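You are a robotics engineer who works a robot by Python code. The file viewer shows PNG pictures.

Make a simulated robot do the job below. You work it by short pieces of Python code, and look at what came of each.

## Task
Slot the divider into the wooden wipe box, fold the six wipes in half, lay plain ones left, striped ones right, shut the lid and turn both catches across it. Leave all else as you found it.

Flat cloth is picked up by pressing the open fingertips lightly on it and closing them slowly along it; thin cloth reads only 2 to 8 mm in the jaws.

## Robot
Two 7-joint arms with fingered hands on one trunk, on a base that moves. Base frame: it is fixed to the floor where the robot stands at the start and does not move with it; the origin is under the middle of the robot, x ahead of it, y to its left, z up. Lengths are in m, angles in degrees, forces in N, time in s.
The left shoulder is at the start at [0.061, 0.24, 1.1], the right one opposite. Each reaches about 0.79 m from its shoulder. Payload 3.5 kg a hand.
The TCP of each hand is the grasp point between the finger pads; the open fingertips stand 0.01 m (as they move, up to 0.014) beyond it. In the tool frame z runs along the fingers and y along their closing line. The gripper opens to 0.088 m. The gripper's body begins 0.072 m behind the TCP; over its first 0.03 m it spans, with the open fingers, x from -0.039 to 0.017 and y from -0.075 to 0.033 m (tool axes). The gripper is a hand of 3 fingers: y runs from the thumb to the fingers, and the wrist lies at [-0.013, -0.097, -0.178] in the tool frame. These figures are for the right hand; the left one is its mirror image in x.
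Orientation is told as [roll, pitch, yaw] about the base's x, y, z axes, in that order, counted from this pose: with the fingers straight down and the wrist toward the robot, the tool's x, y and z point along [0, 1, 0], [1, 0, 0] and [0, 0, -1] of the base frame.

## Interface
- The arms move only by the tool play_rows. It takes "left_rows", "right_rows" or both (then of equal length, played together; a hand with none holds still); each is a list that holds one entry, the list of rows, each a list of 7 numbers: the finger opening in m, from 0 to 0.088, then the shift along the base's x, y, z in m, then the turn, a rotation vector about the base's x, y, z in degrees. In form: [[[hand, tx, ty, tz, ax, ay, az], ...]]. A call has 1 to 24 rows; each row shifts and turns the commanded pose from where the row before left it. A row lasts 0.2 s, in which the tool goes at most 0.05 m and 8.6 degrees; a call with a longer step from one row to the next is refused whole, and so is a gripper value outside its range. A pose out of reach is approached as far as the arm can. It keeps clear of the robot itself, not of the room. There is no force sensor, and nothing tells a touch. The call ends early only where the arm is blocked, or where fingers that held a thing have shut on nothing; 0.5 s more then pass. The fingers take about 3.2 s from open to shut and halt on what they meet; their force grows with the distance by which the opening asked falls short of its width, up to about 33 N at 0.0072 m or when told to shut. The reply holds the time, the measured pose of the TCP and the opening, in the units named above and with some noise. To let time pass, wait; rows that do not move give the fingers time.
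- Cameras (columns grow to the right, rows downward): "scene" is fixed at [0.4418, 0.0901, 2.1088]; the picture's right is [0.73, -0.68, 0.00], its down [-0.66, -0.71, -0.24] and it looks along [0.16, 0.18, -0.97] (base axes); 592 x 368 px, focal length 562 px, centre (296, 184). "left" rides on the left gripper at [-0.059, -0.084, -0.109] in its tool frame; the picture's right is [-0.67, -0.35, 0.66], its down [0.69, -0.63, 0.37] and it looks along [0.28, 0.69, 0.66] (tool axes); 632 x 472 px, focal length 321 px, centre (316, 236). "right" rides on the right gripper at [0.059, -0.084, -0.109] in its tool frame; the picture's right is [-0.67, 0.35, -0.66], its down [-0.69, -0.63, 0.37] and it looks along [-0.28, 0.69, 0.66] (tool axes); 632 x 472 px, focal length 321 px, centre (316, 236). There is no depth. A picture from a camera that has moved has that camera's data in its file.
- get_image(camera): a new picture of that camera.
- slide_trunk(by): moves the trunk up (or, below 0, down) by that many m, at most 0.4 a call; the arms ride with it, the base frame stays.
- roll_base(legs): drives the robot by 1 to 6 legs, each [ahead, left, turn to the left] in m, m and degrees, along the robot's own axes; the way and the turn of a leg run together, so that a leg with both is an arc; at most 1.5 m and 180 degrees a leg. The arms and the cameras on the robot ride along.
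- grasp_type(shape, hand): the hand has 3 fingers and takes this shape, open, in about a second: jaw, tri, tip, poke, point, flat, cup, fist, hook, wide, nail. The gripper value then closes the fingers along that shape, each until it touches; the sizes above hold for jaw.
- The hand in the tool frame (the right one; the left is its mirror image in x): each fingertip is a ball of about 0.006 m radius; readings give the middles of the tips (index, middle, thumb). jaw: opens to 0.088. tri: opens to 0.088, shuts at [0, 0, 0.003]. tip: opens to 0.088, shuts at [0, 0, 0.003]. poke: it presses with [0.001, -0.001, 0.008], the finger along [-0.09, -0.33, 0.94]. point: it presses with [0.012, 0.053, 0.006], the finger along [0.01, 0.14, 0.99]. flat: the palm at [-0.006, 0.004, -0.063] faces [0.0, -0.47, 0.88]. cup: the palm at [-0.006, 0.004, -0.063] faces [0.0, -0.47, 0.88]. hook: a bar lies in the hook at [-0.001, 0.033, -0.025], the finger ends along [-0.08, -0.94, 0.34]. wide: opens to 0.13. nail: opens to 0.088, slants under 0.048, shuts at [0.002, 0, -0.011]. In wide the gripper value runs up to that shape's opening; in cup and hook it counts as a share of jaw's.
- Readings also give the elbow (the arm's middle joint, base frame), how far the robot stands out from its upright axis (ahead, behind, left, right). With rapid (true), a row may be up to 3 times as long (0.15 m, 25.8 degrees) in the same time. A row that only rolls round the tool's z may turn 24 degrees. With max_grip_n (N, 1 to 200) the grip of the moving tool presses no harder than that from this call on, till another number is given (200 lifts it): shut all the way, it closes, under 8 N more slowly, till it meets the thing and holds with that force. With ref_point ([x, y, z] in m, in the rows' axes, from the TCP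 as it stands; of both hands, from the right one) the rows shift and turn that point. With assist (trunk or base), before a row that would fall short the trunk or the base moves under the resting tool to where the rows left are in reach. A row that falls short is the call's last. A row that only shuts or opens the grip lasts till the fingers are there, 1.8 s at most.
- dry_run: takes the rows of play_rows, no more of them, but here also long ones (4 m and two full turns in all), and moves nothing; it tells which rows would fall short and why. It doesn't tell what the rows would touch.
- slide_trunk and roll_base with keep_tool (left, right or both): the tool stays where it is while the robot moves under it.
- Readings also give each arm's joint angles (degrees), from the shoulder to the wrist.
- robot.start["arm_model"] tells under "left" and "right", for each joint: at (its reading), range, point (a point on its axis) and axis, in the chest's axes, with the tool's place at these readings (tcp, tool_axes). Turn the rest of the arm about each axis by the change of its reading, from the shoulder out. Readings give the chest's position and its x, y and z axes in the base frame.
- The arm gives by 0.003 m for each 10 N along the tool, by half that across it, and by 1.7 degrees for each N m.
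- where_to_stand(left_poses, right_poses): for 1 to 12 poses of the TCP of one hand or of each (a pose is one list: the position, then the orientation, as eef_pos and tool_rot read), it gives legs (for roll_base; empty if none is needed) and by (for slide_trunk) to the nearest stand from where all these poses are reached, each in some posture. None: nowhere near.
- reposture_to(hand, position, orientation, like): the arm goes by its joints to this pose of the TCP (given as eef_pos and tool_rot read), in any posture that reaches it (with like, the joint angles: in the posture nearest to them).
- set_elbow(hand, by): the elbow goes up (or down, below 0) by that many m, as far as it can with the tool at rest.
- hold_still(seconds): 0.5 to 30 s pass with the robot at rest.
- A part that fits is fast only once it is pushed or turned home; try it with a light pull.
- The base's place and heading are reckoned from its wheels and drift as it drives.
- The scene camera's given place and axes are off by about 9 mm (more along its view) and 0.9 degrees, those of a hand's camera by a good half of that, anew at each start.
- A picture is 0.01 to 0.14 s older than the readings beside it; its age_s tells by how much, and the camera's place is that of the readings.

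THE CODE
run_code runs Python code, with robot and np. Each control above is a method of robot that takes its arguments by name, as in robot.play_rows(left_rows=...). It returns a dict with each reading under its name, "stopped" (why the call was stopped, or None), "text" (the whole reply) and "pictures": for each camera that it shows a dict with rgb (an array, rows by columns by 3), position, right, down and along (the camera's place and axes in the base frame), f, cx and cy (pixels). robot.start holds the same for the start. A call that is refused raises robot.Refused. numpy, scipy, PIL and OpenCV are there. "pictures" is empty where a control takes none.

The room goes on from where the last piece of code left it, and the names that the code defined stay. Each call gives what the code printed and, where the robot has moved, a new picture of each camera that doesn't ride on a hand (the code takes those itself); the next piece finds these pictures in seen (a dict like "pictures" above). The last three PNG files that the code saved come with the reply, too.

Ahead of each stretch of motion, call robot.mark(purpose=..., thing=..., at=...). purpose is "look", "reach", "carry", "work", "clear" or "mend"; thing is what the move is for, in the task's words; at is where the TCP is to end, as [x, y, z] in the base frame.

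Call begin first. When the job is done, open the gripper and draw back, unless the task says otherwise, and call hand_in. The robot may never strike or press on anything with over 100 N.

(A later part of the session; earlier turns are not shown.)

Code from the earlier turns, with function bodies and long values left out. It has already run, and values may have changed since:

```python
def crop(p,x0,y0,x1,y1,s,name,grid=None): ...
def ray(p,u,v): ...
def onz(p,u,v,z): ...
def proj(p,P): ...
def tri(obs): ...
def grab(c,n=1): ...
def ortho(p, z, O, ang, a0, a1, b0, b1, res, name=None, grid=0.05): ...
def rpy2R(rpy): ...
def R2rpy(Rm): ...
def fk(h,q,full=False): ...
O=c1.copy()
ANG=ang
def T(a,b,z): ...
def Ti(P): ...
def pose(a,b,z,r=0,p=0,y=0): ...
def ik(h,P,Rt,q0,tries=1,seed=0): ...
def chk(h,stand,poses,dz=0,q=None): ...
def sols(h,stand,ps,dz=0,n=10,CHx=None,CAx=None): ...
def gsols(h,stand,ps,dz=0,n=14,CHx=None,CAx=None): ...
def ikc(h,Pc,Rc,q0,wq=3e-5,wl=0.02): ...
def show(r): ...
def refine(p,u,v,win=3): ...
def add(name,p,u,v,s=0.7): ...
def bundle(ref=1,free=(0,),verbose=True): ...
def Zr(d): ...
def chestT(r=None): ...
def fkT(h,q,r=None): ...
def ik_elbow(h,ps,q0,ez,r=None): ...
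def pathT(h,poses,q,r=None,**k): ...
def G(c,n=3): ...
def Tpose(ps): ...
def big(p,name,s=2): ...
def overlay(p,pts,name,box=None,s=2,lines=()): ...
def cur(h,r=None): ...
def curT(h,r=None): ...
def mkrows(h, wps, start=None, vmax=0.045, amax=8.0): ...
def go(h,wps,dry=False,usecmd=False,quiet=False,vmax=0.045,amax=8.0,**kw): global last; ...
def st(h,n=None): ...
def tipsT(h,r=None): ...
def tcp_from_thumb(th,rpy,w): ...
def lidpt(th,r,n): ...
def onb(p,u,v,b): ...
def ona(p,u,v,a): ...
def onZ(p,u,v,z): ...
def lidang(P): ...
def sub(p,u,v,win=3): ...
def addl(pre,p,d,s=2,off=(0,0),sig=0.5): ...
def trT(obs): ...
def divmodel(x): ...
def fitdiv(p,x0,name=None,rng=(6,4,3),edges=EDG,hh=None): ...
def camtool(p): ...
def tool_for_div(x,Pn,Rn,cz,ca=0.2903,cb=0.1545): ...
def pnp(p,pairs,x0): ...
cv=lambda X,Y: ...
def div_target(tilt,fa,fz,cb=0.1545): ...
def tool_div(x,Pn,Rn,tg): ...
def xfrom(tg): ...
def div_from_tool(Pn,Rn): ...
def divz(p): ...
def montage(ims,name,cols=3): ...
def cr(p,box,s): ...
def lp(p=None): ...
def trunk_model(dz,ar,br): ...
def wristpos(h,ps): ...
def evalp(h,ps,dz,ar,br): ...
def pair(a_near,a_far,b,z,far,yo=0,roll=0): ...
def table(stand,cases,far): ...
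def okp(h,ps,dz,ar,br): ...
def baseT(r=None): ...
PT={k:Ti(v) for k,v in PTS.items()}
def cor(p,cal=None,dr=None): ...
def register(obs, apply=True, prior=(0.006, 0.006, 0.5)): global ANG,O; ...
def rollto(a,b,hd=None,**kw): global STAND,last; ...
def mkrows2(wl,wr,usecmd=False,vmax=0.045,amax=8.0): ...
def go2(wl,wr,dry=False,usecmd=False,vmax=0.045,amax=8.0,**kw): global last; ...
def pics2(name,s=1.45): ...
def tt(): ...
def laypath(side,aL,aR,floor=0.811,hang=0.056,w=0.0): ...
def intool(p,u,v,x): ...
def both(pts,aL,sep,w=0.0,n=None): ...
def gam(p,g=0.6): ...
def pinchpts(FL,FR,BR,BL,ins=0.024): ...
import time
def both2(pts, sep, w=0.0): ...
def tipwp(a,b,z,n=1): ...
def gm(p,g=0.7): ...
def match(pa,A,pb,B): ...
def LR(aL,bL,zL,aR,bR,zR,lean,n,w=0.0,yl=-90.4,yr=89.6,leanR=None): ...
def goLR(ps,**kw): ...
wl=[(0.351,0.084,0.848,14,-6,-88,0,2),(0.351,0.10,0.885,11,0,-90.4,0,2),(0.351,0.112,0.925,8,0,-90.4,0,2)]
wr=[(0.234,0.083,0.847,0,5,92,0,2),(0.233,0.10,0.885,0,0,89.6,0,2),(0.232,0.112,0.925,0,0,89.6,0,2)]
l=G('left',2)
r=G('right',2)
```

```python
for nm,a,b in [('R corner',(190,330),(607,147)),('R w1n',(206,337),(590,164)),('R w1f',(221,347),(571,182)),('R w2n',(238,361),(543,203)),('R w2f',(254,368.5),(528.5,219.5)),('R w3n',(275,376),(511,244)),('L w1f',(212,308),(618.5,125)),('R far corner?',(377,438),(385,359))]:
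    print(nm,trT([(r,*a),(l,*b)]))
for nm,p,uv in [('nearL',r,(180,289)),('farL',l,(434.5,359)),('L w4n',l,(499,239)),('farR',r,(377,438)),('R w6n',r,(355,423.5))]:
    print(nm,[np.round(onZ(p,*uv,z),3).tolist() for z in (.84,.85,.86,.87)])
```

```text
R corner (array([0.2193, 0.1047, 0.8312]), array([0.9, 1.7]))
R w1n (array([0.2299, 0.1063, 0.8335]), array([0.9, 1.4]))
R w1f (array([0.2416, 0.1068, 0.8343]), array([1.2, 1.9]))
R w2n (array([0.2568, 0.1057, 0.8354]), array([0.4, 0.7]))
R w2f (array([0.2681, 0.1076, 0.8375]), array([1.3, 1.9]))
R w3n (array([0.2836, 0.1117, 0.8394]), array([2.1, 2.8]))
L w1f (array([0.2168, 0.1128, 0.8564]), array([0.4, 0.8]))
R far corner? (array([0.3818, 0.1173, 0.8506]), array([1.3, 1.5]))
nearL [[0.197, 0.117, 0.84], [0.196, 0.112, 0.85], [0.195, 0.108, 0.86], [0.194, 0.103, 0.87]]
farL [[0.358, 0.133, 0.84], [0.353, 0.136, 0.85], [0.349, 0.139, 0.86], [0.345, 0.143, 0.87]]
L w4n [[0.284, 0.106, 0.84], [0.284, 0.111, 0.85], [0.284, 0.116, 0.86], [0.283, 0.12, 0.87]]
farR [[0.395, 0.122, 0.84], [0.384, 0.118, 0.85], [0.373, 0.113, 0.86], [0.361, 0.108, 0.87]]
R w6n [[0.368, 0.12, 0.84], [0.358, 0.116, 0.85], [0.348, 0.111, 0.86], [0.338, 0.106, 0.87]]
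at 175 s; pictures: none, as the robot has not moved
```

```python
def LR2(aL,bL,zL,rollL,aR,bR,zR,lean,n,w=0.0,leanR=None,yl=-90.4,yr=89.6):
    return (aL,bL,zL,rollL,-lean,yl,w,n),(aR,bR,zR,0,lean if leanR is None else leanR,yr,w,n)
ps=[LR2(0.349,0.132,0.915,8,0.232,0.134,0.927,-8,2),LR2(0.349,0.139,0.897,8,0.232,0.141,0.910,-14,2),LR2(0.349,0.137,0.887,8,0.232,0.138,0.896,-14,2),LR2(0.350,0.135,0.883,8,0.233,0.136,0.883,-14,2)]
ps2=[LR2(0.350,0.127,0.872,9,0.233,0.130,0.871,-13,2),LR2(0.350,0.113,0.858,10,0.233,0.118,0.857,-10,2),LR2(0.350,0.098,0.845,12,0.233,0.104,0.845,-6,2),LR2(0.350,0.083,0.836,13,0.233,0.088,0.836,0,2)]
if goLR(ps+ps2,dry=True):
    robot.mark(purpose='carry',thing='purple striped wipe',at=list(T(0.35,0.083,0.836)))
    goLR(ps,usecmd=True)
    l=G('left',3);r=G('right',3)
    montage([cr(gm(l,0.7),(200,0,632,472),1.8),cr(gm(r,0.55),(100,0,532,472),1.8)],'now.png',2)
```

```text
16 ['every row is in reach']
left rows 8 t 176.9 stop None pose [  0.3494   0.1338   0.882    7.8     13.8    -90.4415] w 0.0 q [89.5, 10.7, -53.1, 48.4, 102.6, -88.5, -18.8] elbow [0.13  0.388 1.061] chest z 1.1098
right rows 8 t 176.9 stop None pose [  0.2336   0.1355   0.8828   0.     -14.1     89.7585] w 0.0 q [76.6, 63.2, -72.1, 104.3, 133.8, -46.4, -40.1] elbow [ 0.07  -0.226  1.088] chest z 1.1098
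at 177 s; pictures: scene, now.png
```

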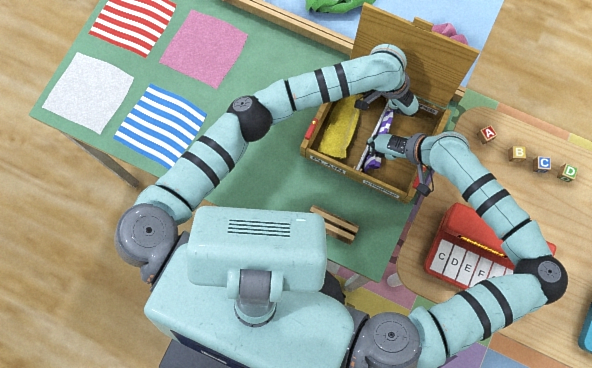

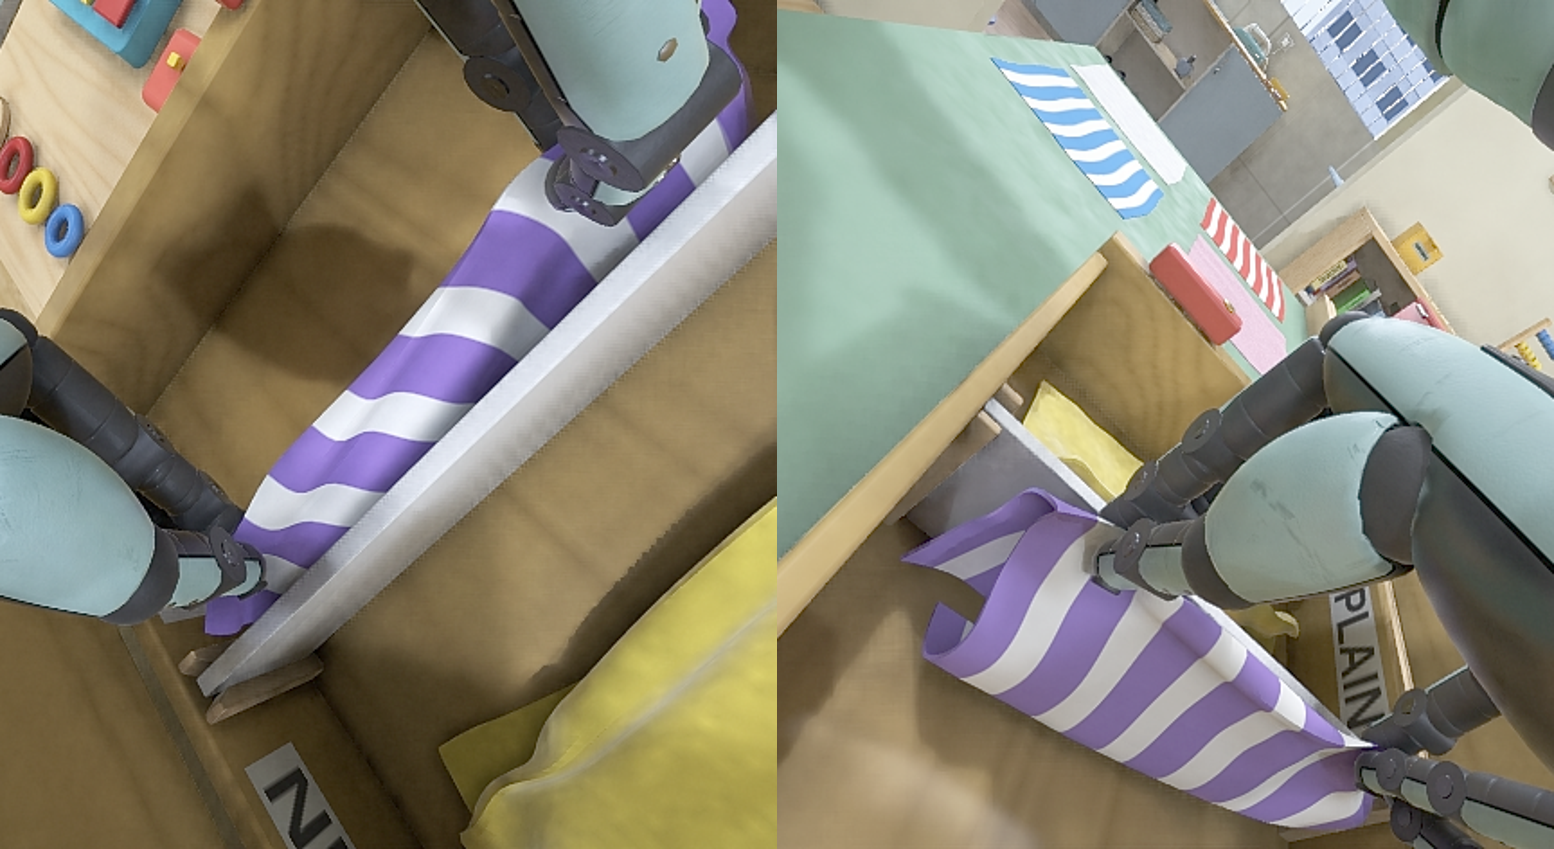

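```python
crop(gm(r,0.5),150,255,450,472,5,'r.png',20)
for nm,p,uv in [('nearL',r,(169.5,310.5)),('nearR',r,(189.5,334)),('farR?',r,(379,458))]:
    print(nm,[np.round(onZ(p,*uv,z),3).tolist() for z in (.812,.816,.82)])
```

```text
nearL [[0.2, 0.138, 0.812], [0.199, 0.136, 0.816], [0.199, 0.133, 0.82]]
nearR [[0.217, 0.134, 0.812], [0.215, 0.132, 0.816], [0.214, 0.129, 0.82]]
farR? [[0.388, 0.146, 0.812], [0.383, 0.143, 0.816], [0.377, 0.14, 0.82]]
at 177 s; pictures: r.png
```

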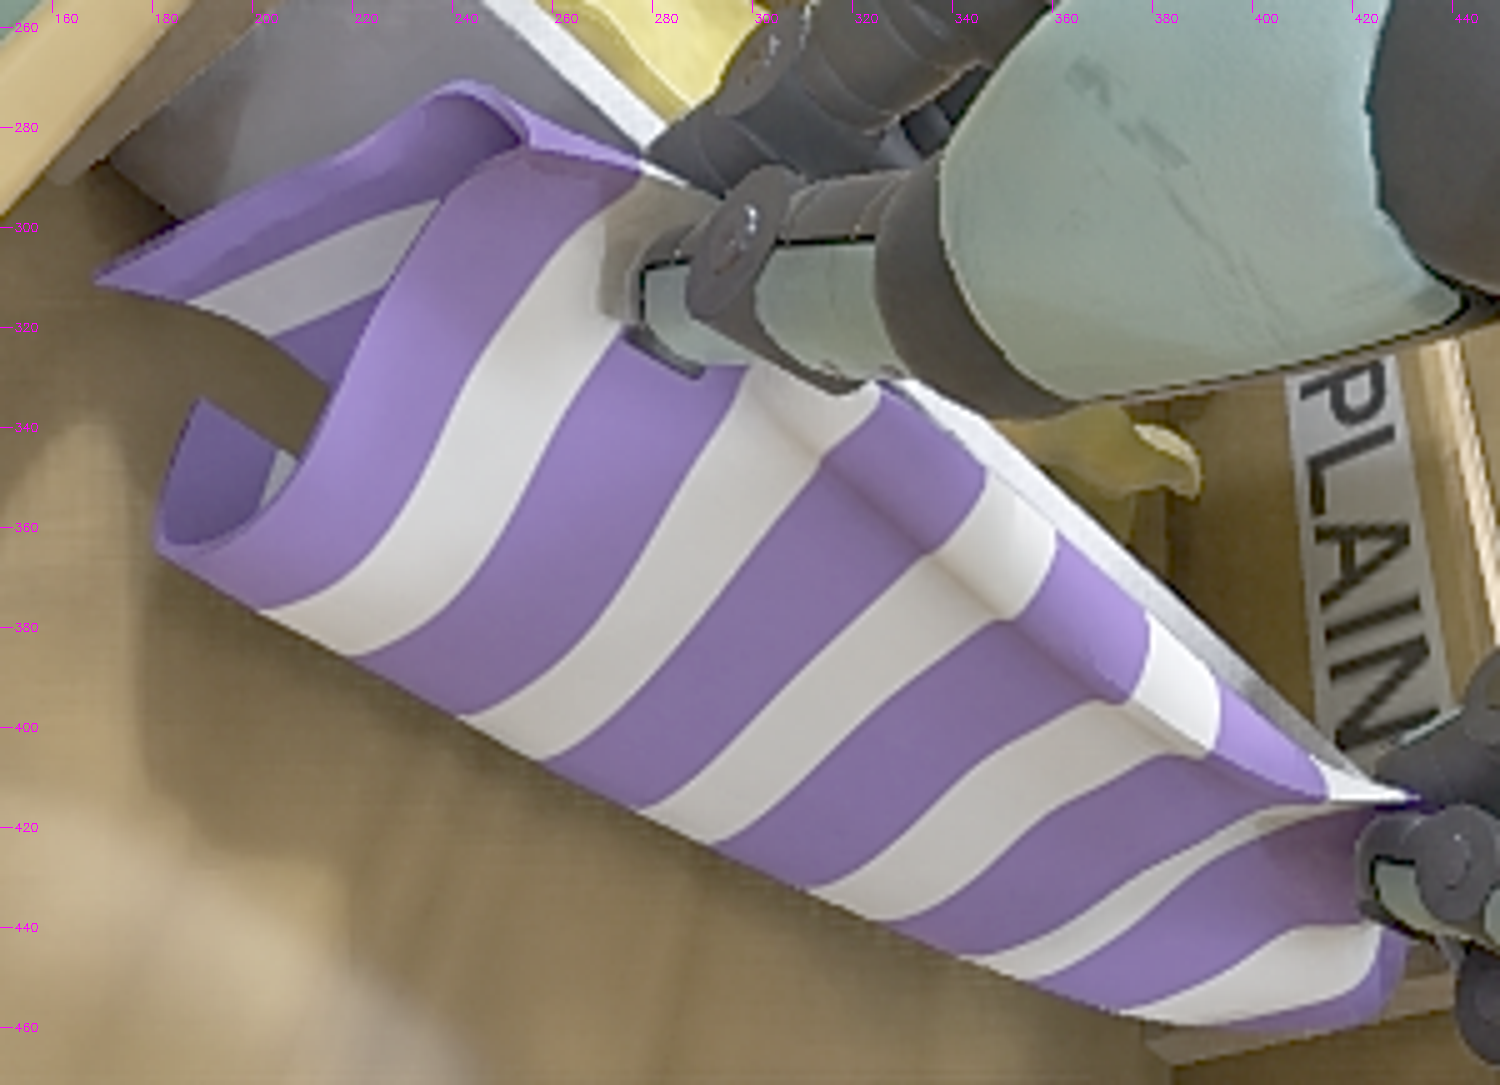

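```python
ps2=[LR2(0.352,0.125,0.875,9,0.235,0.126,0.877,-13,2),LR2(0.353,0.111,0.862,10,0.236,0.114,0.865,-11,2),LR2(0.353,0.096,0.848,12,0.236,0.100,0.851,-6,2),LR2(0.353,0.079,0.836,15,0.236,0.081,0.836,2,3)]
ps3=[LR2(0.353,0.079,0.836,15,0.236,0.081,0.836,2,3,0.016),LR2(0.353,0.080,0.862,14,0.236,0.081,0.862,2,2,0.016),LR2(0.350,0.11,0.912,9,0.234,0.10,0.912,0,2,0.016)]
if goLR(ps2+ps3,dry=True):
    goLR(ps2,usecmd=True)
    robot.mark(purpose='clear',thing='purple striped wipe',at=list(T(0.35,0.11,0.912)))
    goLR(ps3,usecmd=True)
    l=G('left',4);r=G('right',4);s=G('scene',4)
    montage([cr(gm(l,0.7),(0,0,632,472),1.45),cr(gm(r,0.6),(0,0,632,472),1.45)],'now.png',2)
    montage([ortho(cor(gm(p)),0.814,O,ANG,0.17,0.42,0.01,0.17,0.0003) for p in (s,l,r)],'s.png',3)
```

```text
16 ['every row is in reach']
left rows 9 t 179.1 stop None pose [  0.3521   0.0783   0.8362  14.6     -1.9    -90.3415] w 0.0 q [80.2, 7.5, -50.4, 50.6, 91.6, -64.8, -31.9] elbow [0.115 0.388 1.011] chest z 1.1103
right rows 9 t 179.1 stop None pose [ 0.2366  0.0807  0.8358  0.1     1.8    89.4585] w 0.0 q [81.5, 64.2, -81.8, 102.6, 124.9, -52.5, -31.8] elbow [ 0.073 -0.224  1.106] chest z 1.1103
left rows 7 t 181.7 stop None pose [  0.3501   0.1092   0.9117   9.1      0.2    -90.2415] w 0.017 q [86.1, 13.5, -47.2, 55.3, 102.5, -80.3, -21.8] elbow [0.13  0.409 1.05 ] chest z 1.1102
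right rows 7 t 181.7 stop None pose [ 0.2341  0.0989  0.9119  0.2    -0.1    89.8585] w 0.0167 q [88.4, 66.6, -78.1, 106.0, 131.6, -58.4, -25.6] elbow [ 0.072 -0.224  1.139] chest z 1.1102
at 182 s; pictures: scene, now.png, s.png
```

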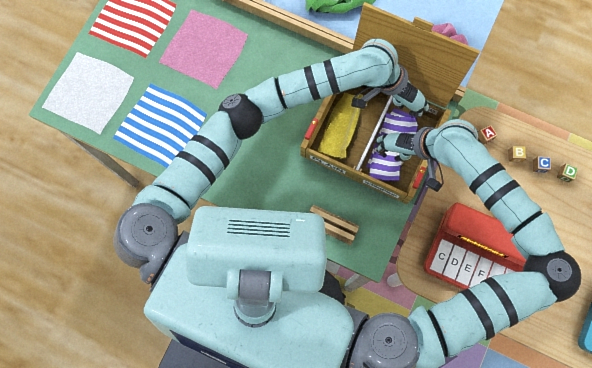

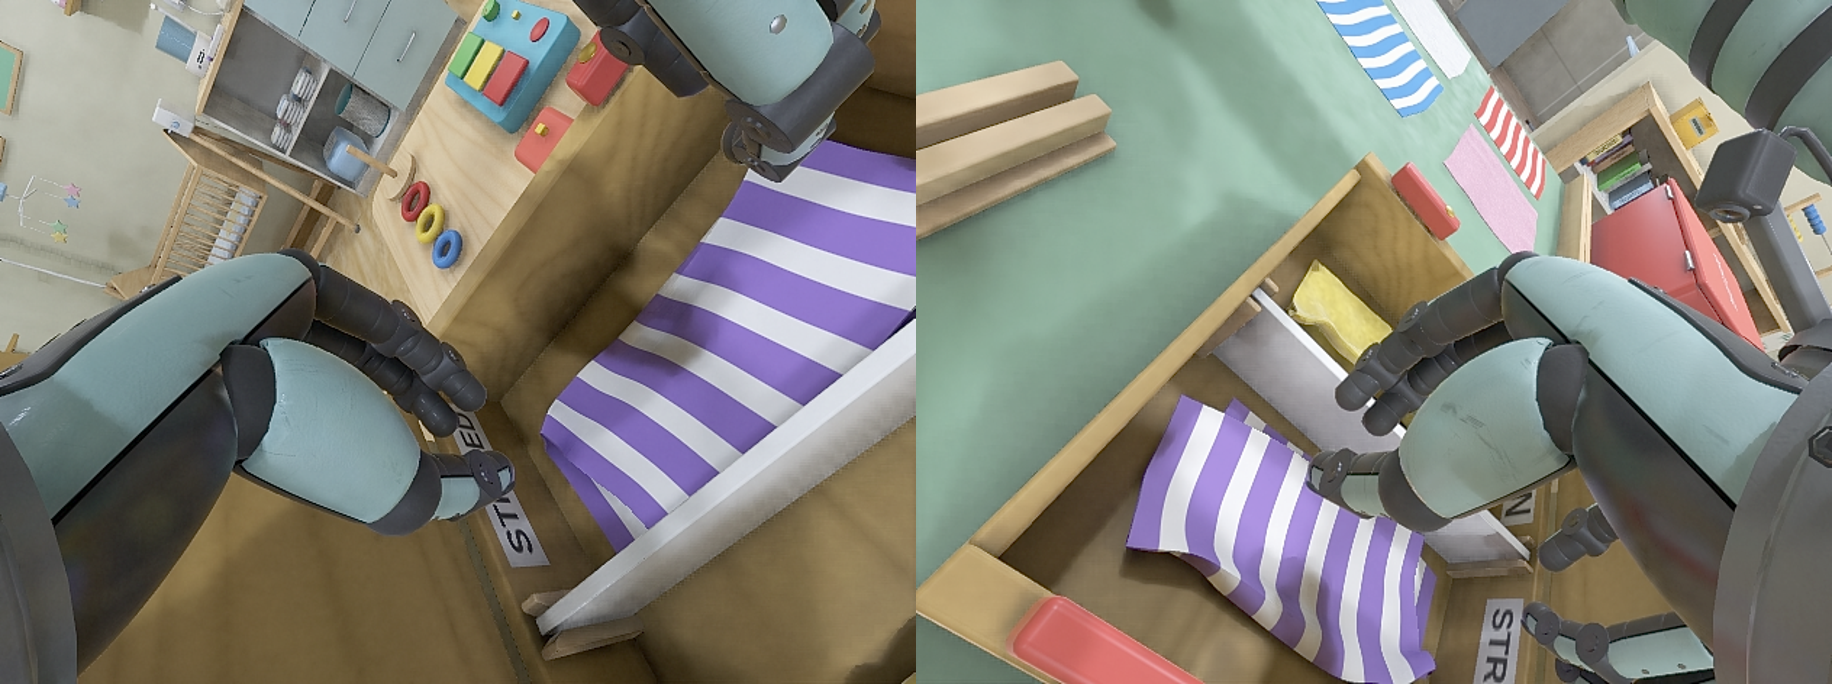

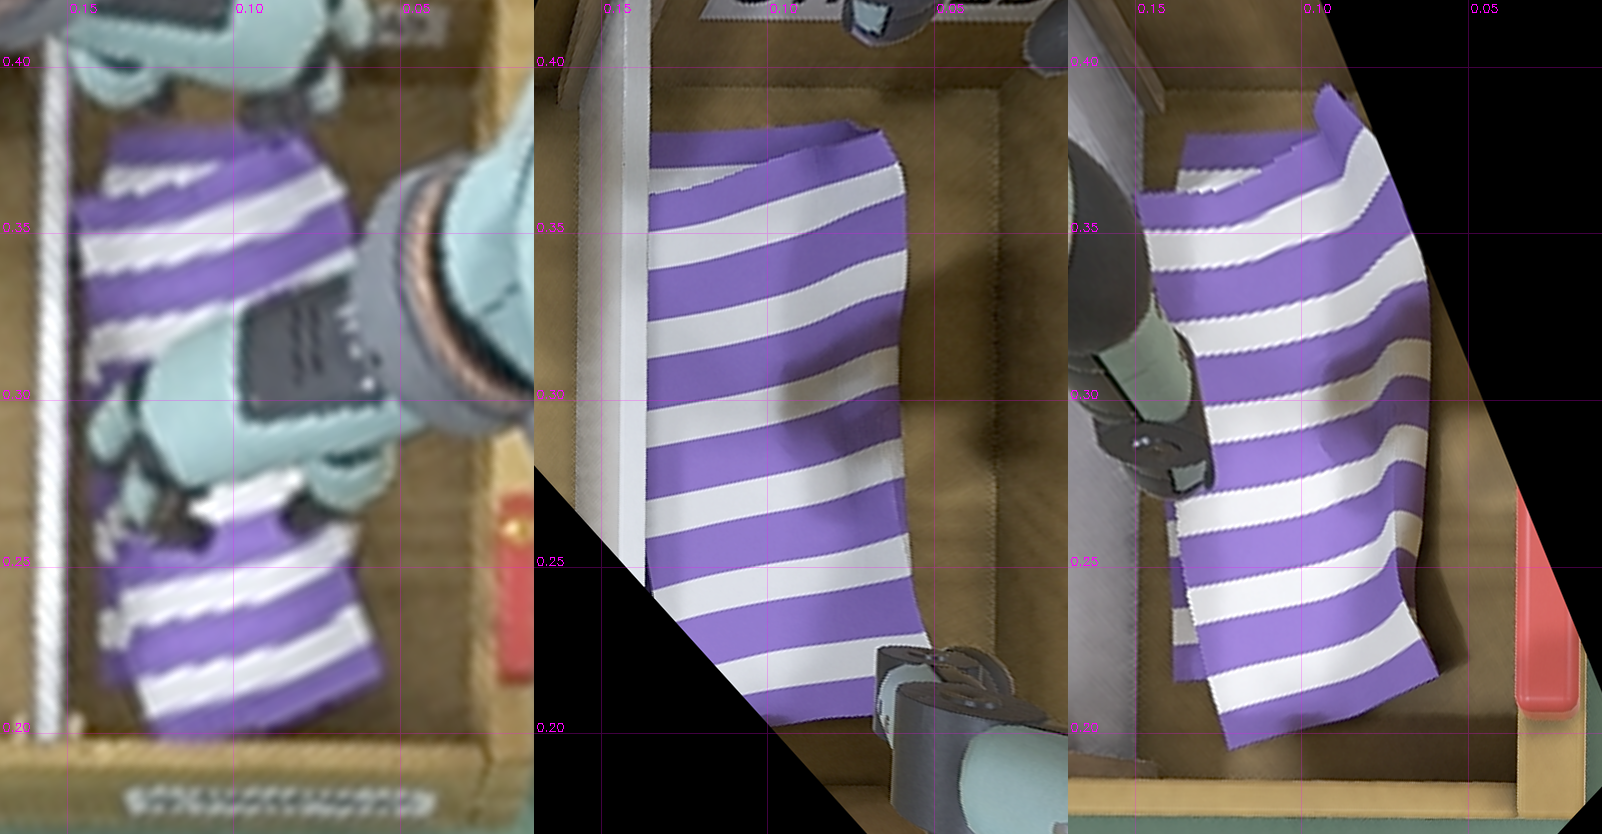

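```python
def wc(col): return [PT['w'+col+k] for k in('FL','FR','BR','BL')]
print([k for k in PT if k.startswith('w')])
col=[k for k in PT if k.startswith('w') and 'bl' in k.lower()[:3]][0][1:-2];print(col)
PLb,PRb,ang=pinchpts(*wc(col));print(PLb,PRb,ang)
for B in (0.32,0.36,0.42):
    d=B-baseT()[1]
    wl=[(0.33,0.22,0.97,0,0,-90.4,0.04),(0.24,0.42,0.95,0,0,-93,0.04),(*(PLb-[0,d]),0.87,0,0,-90+ang,0.04),(*(PLb-[0,d]),0.809,0,0,-90+ang,0.04)]
    wr=[(0.21,0.21,0.97,0,0,89.6,0.04),(0.115,0.42,0.95,0,0,87,0.04),(*(PRb-[0,d]),0.87,0,0,90+ang,0.04),(*(PRb-[0,d]),0.809,0,0,90+ang,0.04)]
    print(B);go2(wl,wr,dry=True)
```

```text
['wpurBR', 'wpurFR', 'wpurFL', 'wpurBL', 'wpinBR', 'wpinFR', 'wpinFL', 'wpinBL', 'wyelBR', 'wyelBL', 'wyelFL', 'wbluBR', 'wbluBL', 'wbluFL', 'wbluFR', 'wwhiBR', 'wwhiBL', 'wwhiFR', 'wredFR', 'wyelFR', 'wredFL']
blu
[0.1633 0.6335] [0.0413 0.6442] -4.983588551089818
0.32
15 ["right hand would fall short: row 13 (row 13: the arm would meet the robot's body; short by 0.02 m and 0.0 degrees; no clear posture reaches the last pose from here; it does with the base 0.071 m ahead and 0.071 to the left; it does with the tool turned by [14.0, 4.0, 0.0] degrees about the base axes; with assist the robot looks for a place from which the rows are in reach)"]
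0.36
14 ['every row is in reach']
0.42
14 ['every row is in reach']
at 182 s; pictures: scene
```

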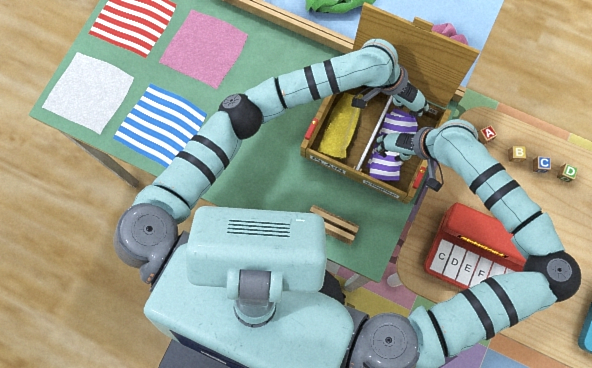

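```python
robot.mark(purpose='reach',thing='blue striped wipe',at=list(T(*PRb,0.81)))
go2([(0.335,0.17,0.95,4,0,-90.4,0.04,2),(0.27,0.28,0.955,0,0,-92,0.04,3),(0.19,0.40,0.925,0,0,-94,0.04,4)],
    [(0.215,0.165,0.95,0,0,89.6,0.04,2),(0.148,0.285,0.955,0,0,88,0.04,3),(0.067,0.41,0.925,0,0,86,0.04,4)],max_grip_n=200)
rollto(-0.246,0.42)
go2([(*PLb,0.845,0,-0.3,-90+ang,0.04,3)],[(*PRb,0.845,0,-0.3,90+ang,0.04,3)]);tt()
l=G('left',4);r=G('right',4);s=G('scene',4)
montage([cr(l,(0,0,632,472),1.45),cr(r,(0,0,632,472),1.45)],'now.png',2)
montage([ortho(cor(p),0.8018,O,ANG,-0.01,0.22,0.53,0.75,0.00036) for p in (s,l,r)],'s.png',3)
```

```text
left rows 10 t 185.0 stop None pose [  0.1892   0.4016   0.9251  -0.2     -0.1    -94.1415] w 0.0389 q [54.4, 67.1, -32.9, 112.1, 134.1, -91.4, -17.7] elbow [0.002 0.689 1.044] chest z 1.1093
right rows 10 t 185.0 stop None pose [ 0.067   0.4107  0.9253  0.1     0.     85.9585] w 0.0386 q [116.9, 17.7, -89.6, 104.9, 89.6, -43.7, 48.4] elbow [0.13  0.046 1.198] chest z 1.1093
base [-0.2517  0.4149  1.0585] None 187.1
left rows 3 t 188.6 stop None pose [  0.1639   0.6315   0.8457   0.1     -0.2    -94.9415] w 0.0389 q [40.7, 66.2, -31.7, 113.5, 125.3, -85.6, -28.1] elbow [-0.039  0.908  1.006] chest z 1.1093
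right rows 3 t 188.6 stop None pose [ 0.0414  0.6421  0.8448 -0.2    -0.3    84.9585] w 0.0386 q [108.2, 7.9, -94.3, 100.6, 71.3, -44.4, 60.5] elbow [0.128 0.29  1.134] chest z 1.1093
  tips left [[0.157, 0.6062, 0.8425], [0.1703, 0.6041, 0.843], [0.1658, 0.6584, 0.8428]]
  tips right [[0.0389, 0.6693, 0.8416], [0.0529, 0.6674, 0.8418], [0.0391, 0.6153, 0.8432]]
at 189 s; pictures: scene, now.png, s.png
```

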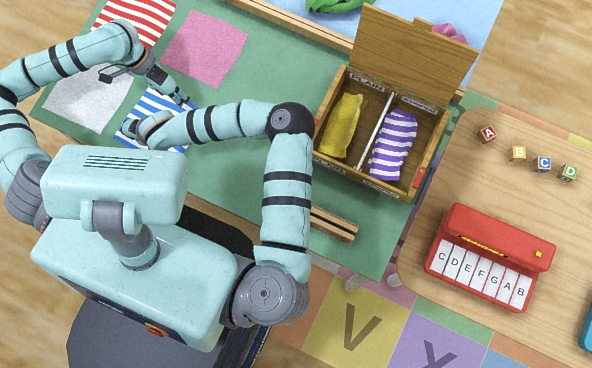

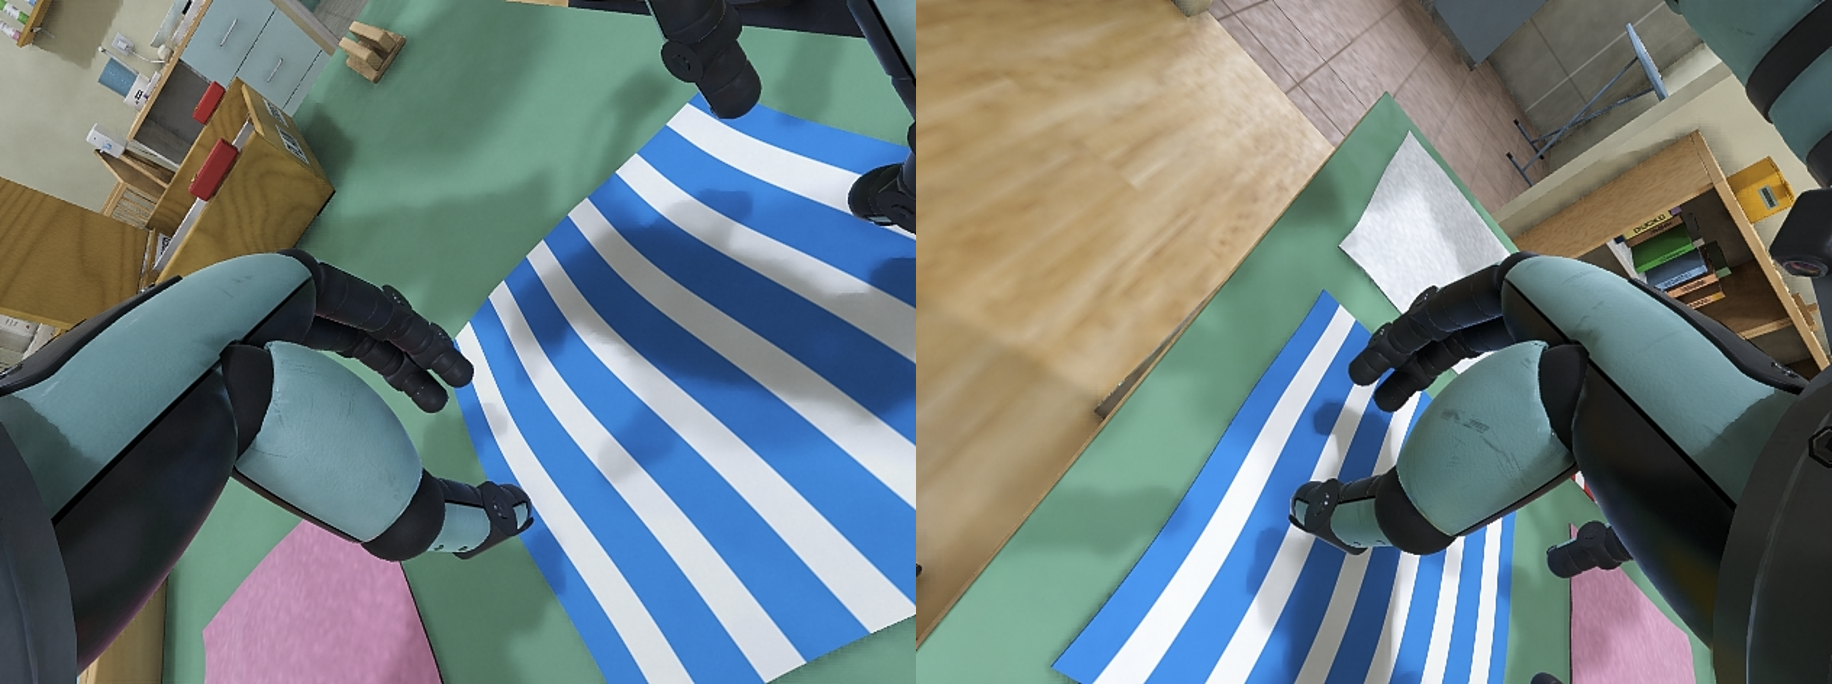

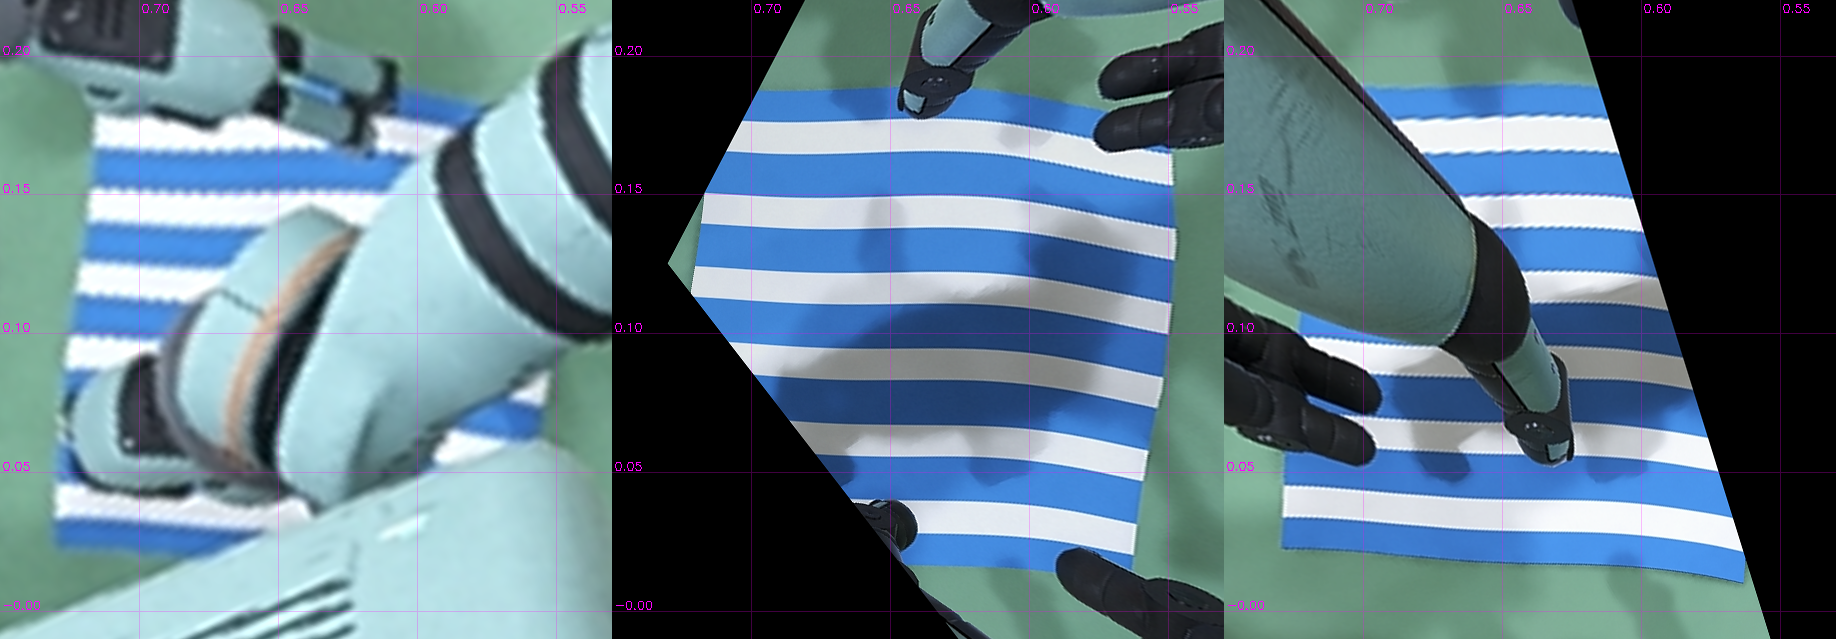

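```python
PLb=np.array([0.166,0.638]);PRb=np.array([0.042,0.6457]);yl=-90-3;yr=90-3;pl=-0.5;pr=-0.4
def PP(z,w,n): return (*PLb,z,0,pl,yl,w,n),(*PRb,z,0,pr,yr,w,n)
goLR([PP(0.816,0.04,2),PP(0.8083,0.04,2),PP(0.8083,0.034,1),PP(0.8083,0.028,1)],usecmd=True);tt()
l0,r0=l,r
l=G('left',3);r=G('right',3)
montage([ortho(cor(p),0.8018,O,ANG,-0.01,0.22,0.53,0.75,0.00036) for p in (l,r)],'s.png',2)
```

```text
left rows 6 t 191.3 stop stopped in row 6 (right hand): the held thing left the tool; the commanded pose is now the measured one pose [  0.1664   0.6352   0.8102   0.      -0.3    -93.2415] w 0.0297 q [37.1, 63.5, -32.3, 110.7, 120.6, -83.0, -31.5] elbow [-0.047  0.904  0.986] chest z 1.1093
right rows 6 t 191.3 stop stopped in row 6 (right hand): the held thing left the tool; the commanded pose is now the measured one pose [ 0.0421  0.6434  0.8106  0.1    -0.6    86.8585] w 0.0275 q [103.4, 5.9, -96.7, 97.1, 67.7, -41.3, 56.6] elbow [0.126 0.292 1.105] chest z 1.1093
  tips left [[0.1608, 0.6142, 0.8075], [0.1733, 0.6146, 0.8081], [0.1675, 0.655, 0.8082]]
  tips right [[0.0378, 0.666, 0.8068], [0.0532, 0.6641, 0.8072], [0.0404, 0.6236, 0.8079]]
at 191 s; pictures: scene, s.png
```

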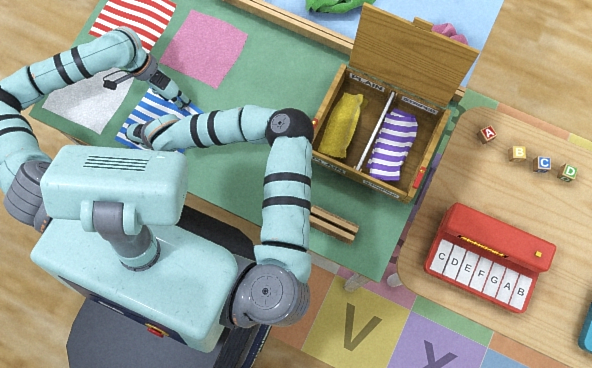

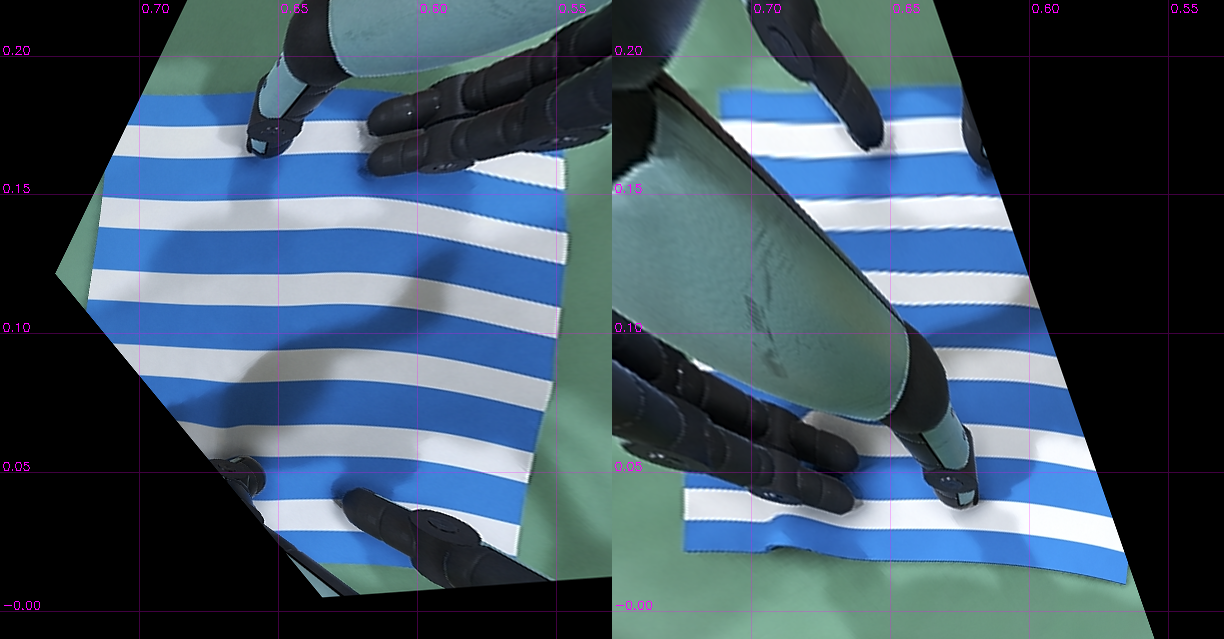

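```python
PLb=np.array([0.166,0.637]);PRb=np.array([0.042,0.645]);pl=-0.2;pr=-0.7
goLR([PP(0.8083,0.028,1),PP(0.8083,0.023,1),PP(0.8083,0.018,1),PP(0.8083,0.013,1)]);tt()
l=G('left',3);r=G('right',3)
montage([ortho(cor(p),0.8018,O,ANG,-0.01,0.22,0.53,0.75,0.00036) for p in (l,r)],'s.png',2)
montage([cr(l,(200,0,632,472),1.8),cr(r,(100,0,532,472),1.8)],'now.png',2)
```

```text
left rows 4 t 193.1 stop stopped in row 2 (left hand): the held thing left the tool; the commanded pose is now the measured one pose [  0.1665   0.6371   0.8106   0.      -0.3    -93.2415] w 0.0227 q [37.0, 63.7, -32.2, 110.5, 120.9, -83.1, -31.8] elbow [-0.048  0.905  0.987] chest z 1.1094
right rows 4 t 193.1 stop stopped in row 2 (left hand): the held thing left the tool; the commanded pose is now the measured one pose [ 0.0417  0.6448  0.8108  0.1    -0.7    86.8585] w 0.0221 q [103.4, 5.7, -96.6, 96.8, 67.8, -41.2, 56.5] elbow [0.126 0.292 1.105] chest z 1.1094
  tips left [[0.1608, 0.6194, 0.8069], [0.1749, 0.6186, 0.8078], [0.1677, 0.6571, 0.8079]]
  tips right [[0.0361, 0.666, 0.807], [0.052, 0.6641, 0.8074], [0.0402, 0.6268, 0.8079]]
at 193 s; pictures: scene, s.png, now.png
```

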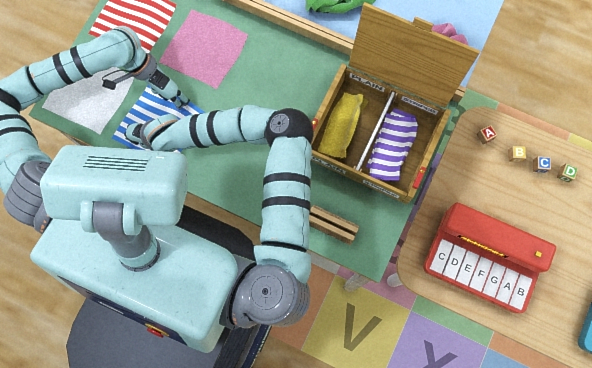

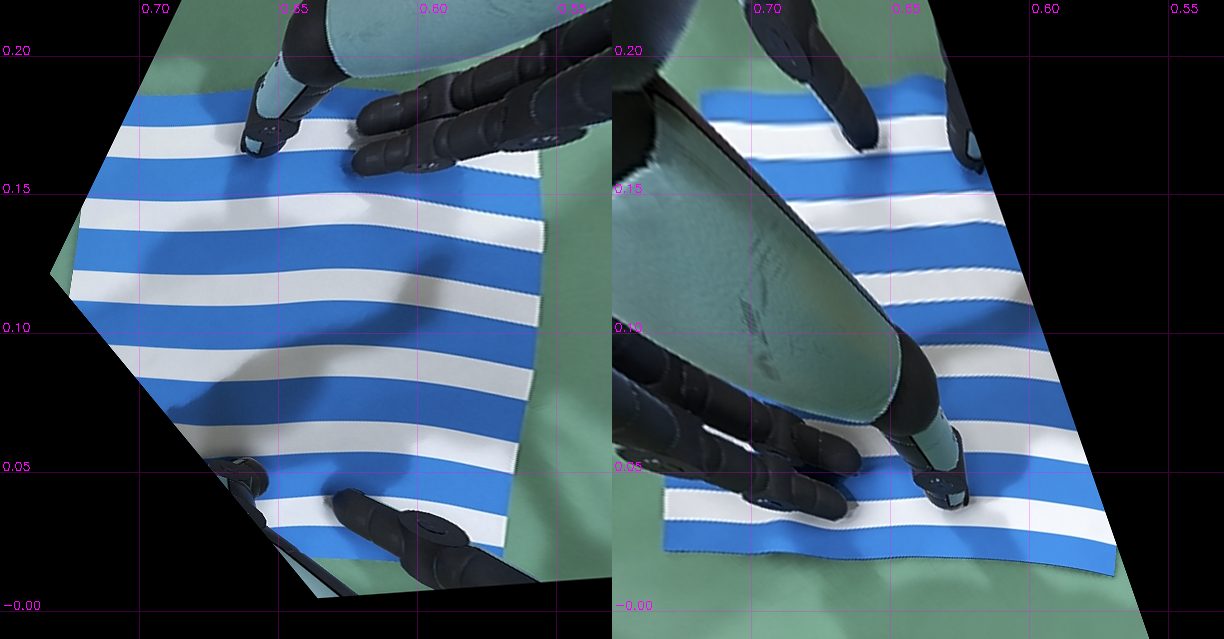

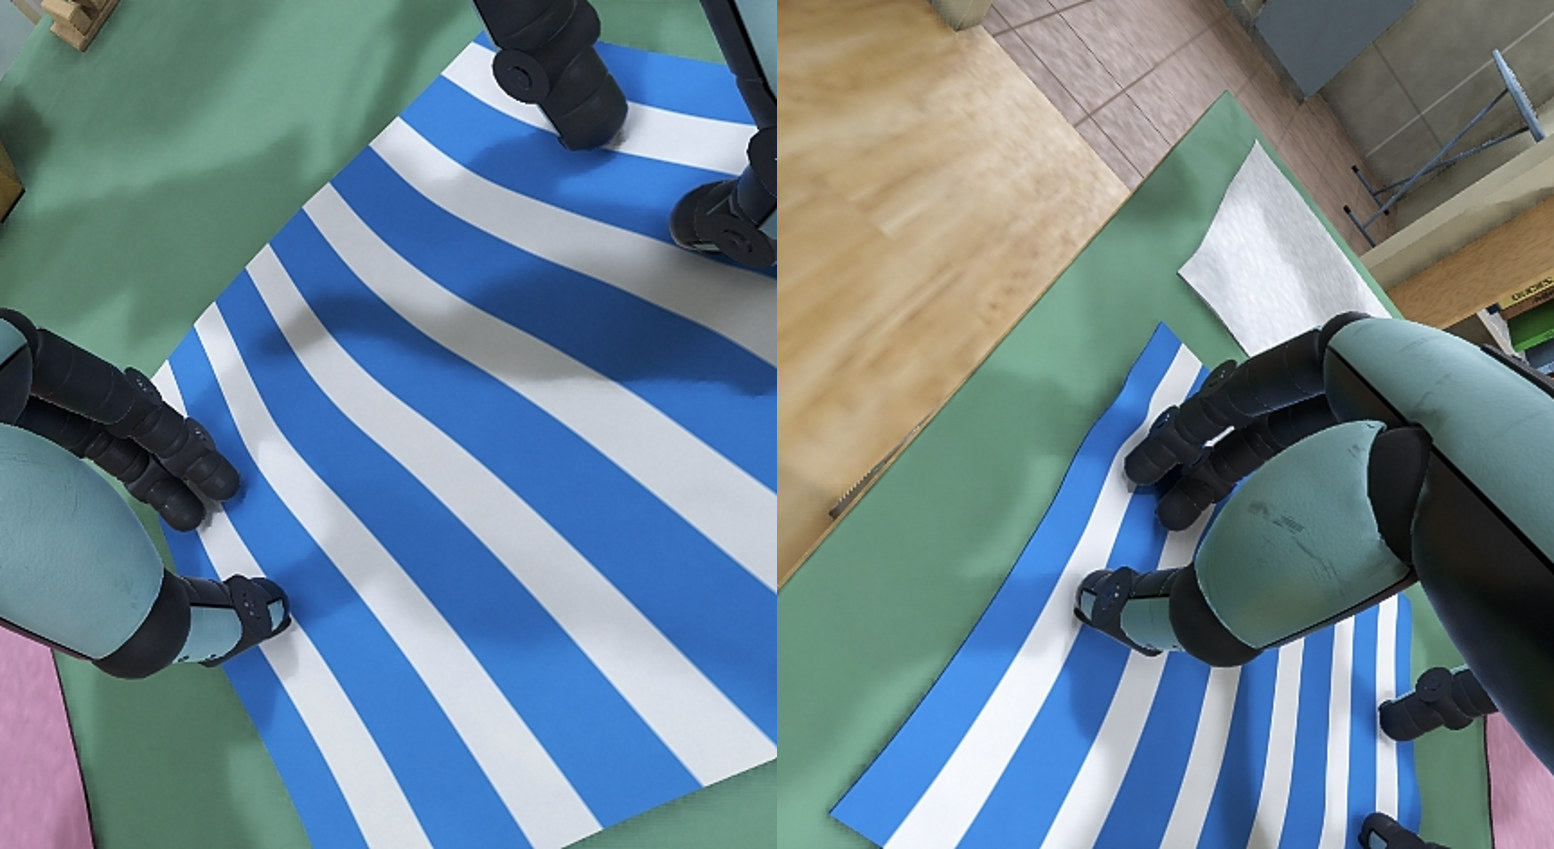

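```python
PLb=np.array([0.166,0.6385]);PRb=np.array([0.042,0.652]);pl=-0.2;pr=-0.3
robot.mark(purpose='mend',thing='blue striped wipe',at=list(T(*PRb,0.81)))
goLR([PP(0.816,0.023,1),PP(0.816,0.058,1),PP(0.8085,0.058,2)]);tt()
l0=G('left',2);r0=G('right',2)
goLR([PP(0.8085,w,1) for w in (0.053,0.048,0.043,0.038)],usecmd=True);tt()
l=G('left',3);r=G('right',3)
montage([ortho(cor(p),0.8018,O,ANG,-0.01,0.22,0.53,0.75,0.0005) for p in (l0,r0,l,r)],'s.png',4)
montage([cr(l,(200,0,632,472),1.8),cr(r,(100,0,532,472),1.8)],'now.png',2)
```

```text
left rows 4 t 195.2 stop None pose [  0.1666   0.638    0.81     0.2     -0.4    -93.1415] w 0.0589 q [36.7, 63.7, -32.1, 110.3, 120.8, -82.9, -32.3] elbow [-0.049  0.905  0.987] chest z 1.1096
right rows 4 t 195.2 stop None pose [ 0.0423  0.6521  0.8099 -0.1    -0.3    86.8585] w 0.0572 q [104.0, 4.1, -96.7, 94.5, 69.4, -41.0, 55.2] elbow [0.122 0.301 1.105] chest z 1.1096
  tips left [[0.1598, 0.603, 0.8068], [0.1736, 0.603, 0.8067], [0.1697, 0.6735, 0.8069]]
  tips right [[0.0395, 0.6855, 0.8076], [0.0546, 0.6866, 0.8067], [0.0403, 0.616, 0.8067]]
left rows 4 t 198.3 stop None pose [  0.1668   0.6379   0.8087   0.1     -0.3    -93.1415] w 0.0189 q [36.7, 63.7, -32.2, 110.3, 120.8, -82.9, -32.2] elbow [-0.049  0.905  0.986] chest z 1.1094
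right rows 4 t 198.3 stop None pose [ 0.043   0.6522  0.8087  0.     -0.3    86.7585] w 0.0184 q [103.9, 4.1, -96.8, 94.5, 69.3, -41.0, 55.2] elbow [0.123 0.301 1.104] chest z 1.1094
  tips left [[0.161, 0.6273, 0.8067], [0.1753, 0.622, 0.8063], [0.1662, 0.644, 0.8083]]
  tips right [[0.0388, 0.6634, 0.8062], [0.0521, 0.6661, 0.8075], [0.0413, 0.6506, 0.8103]]
at 199 s; pictures: scene, s.png, now.png
```

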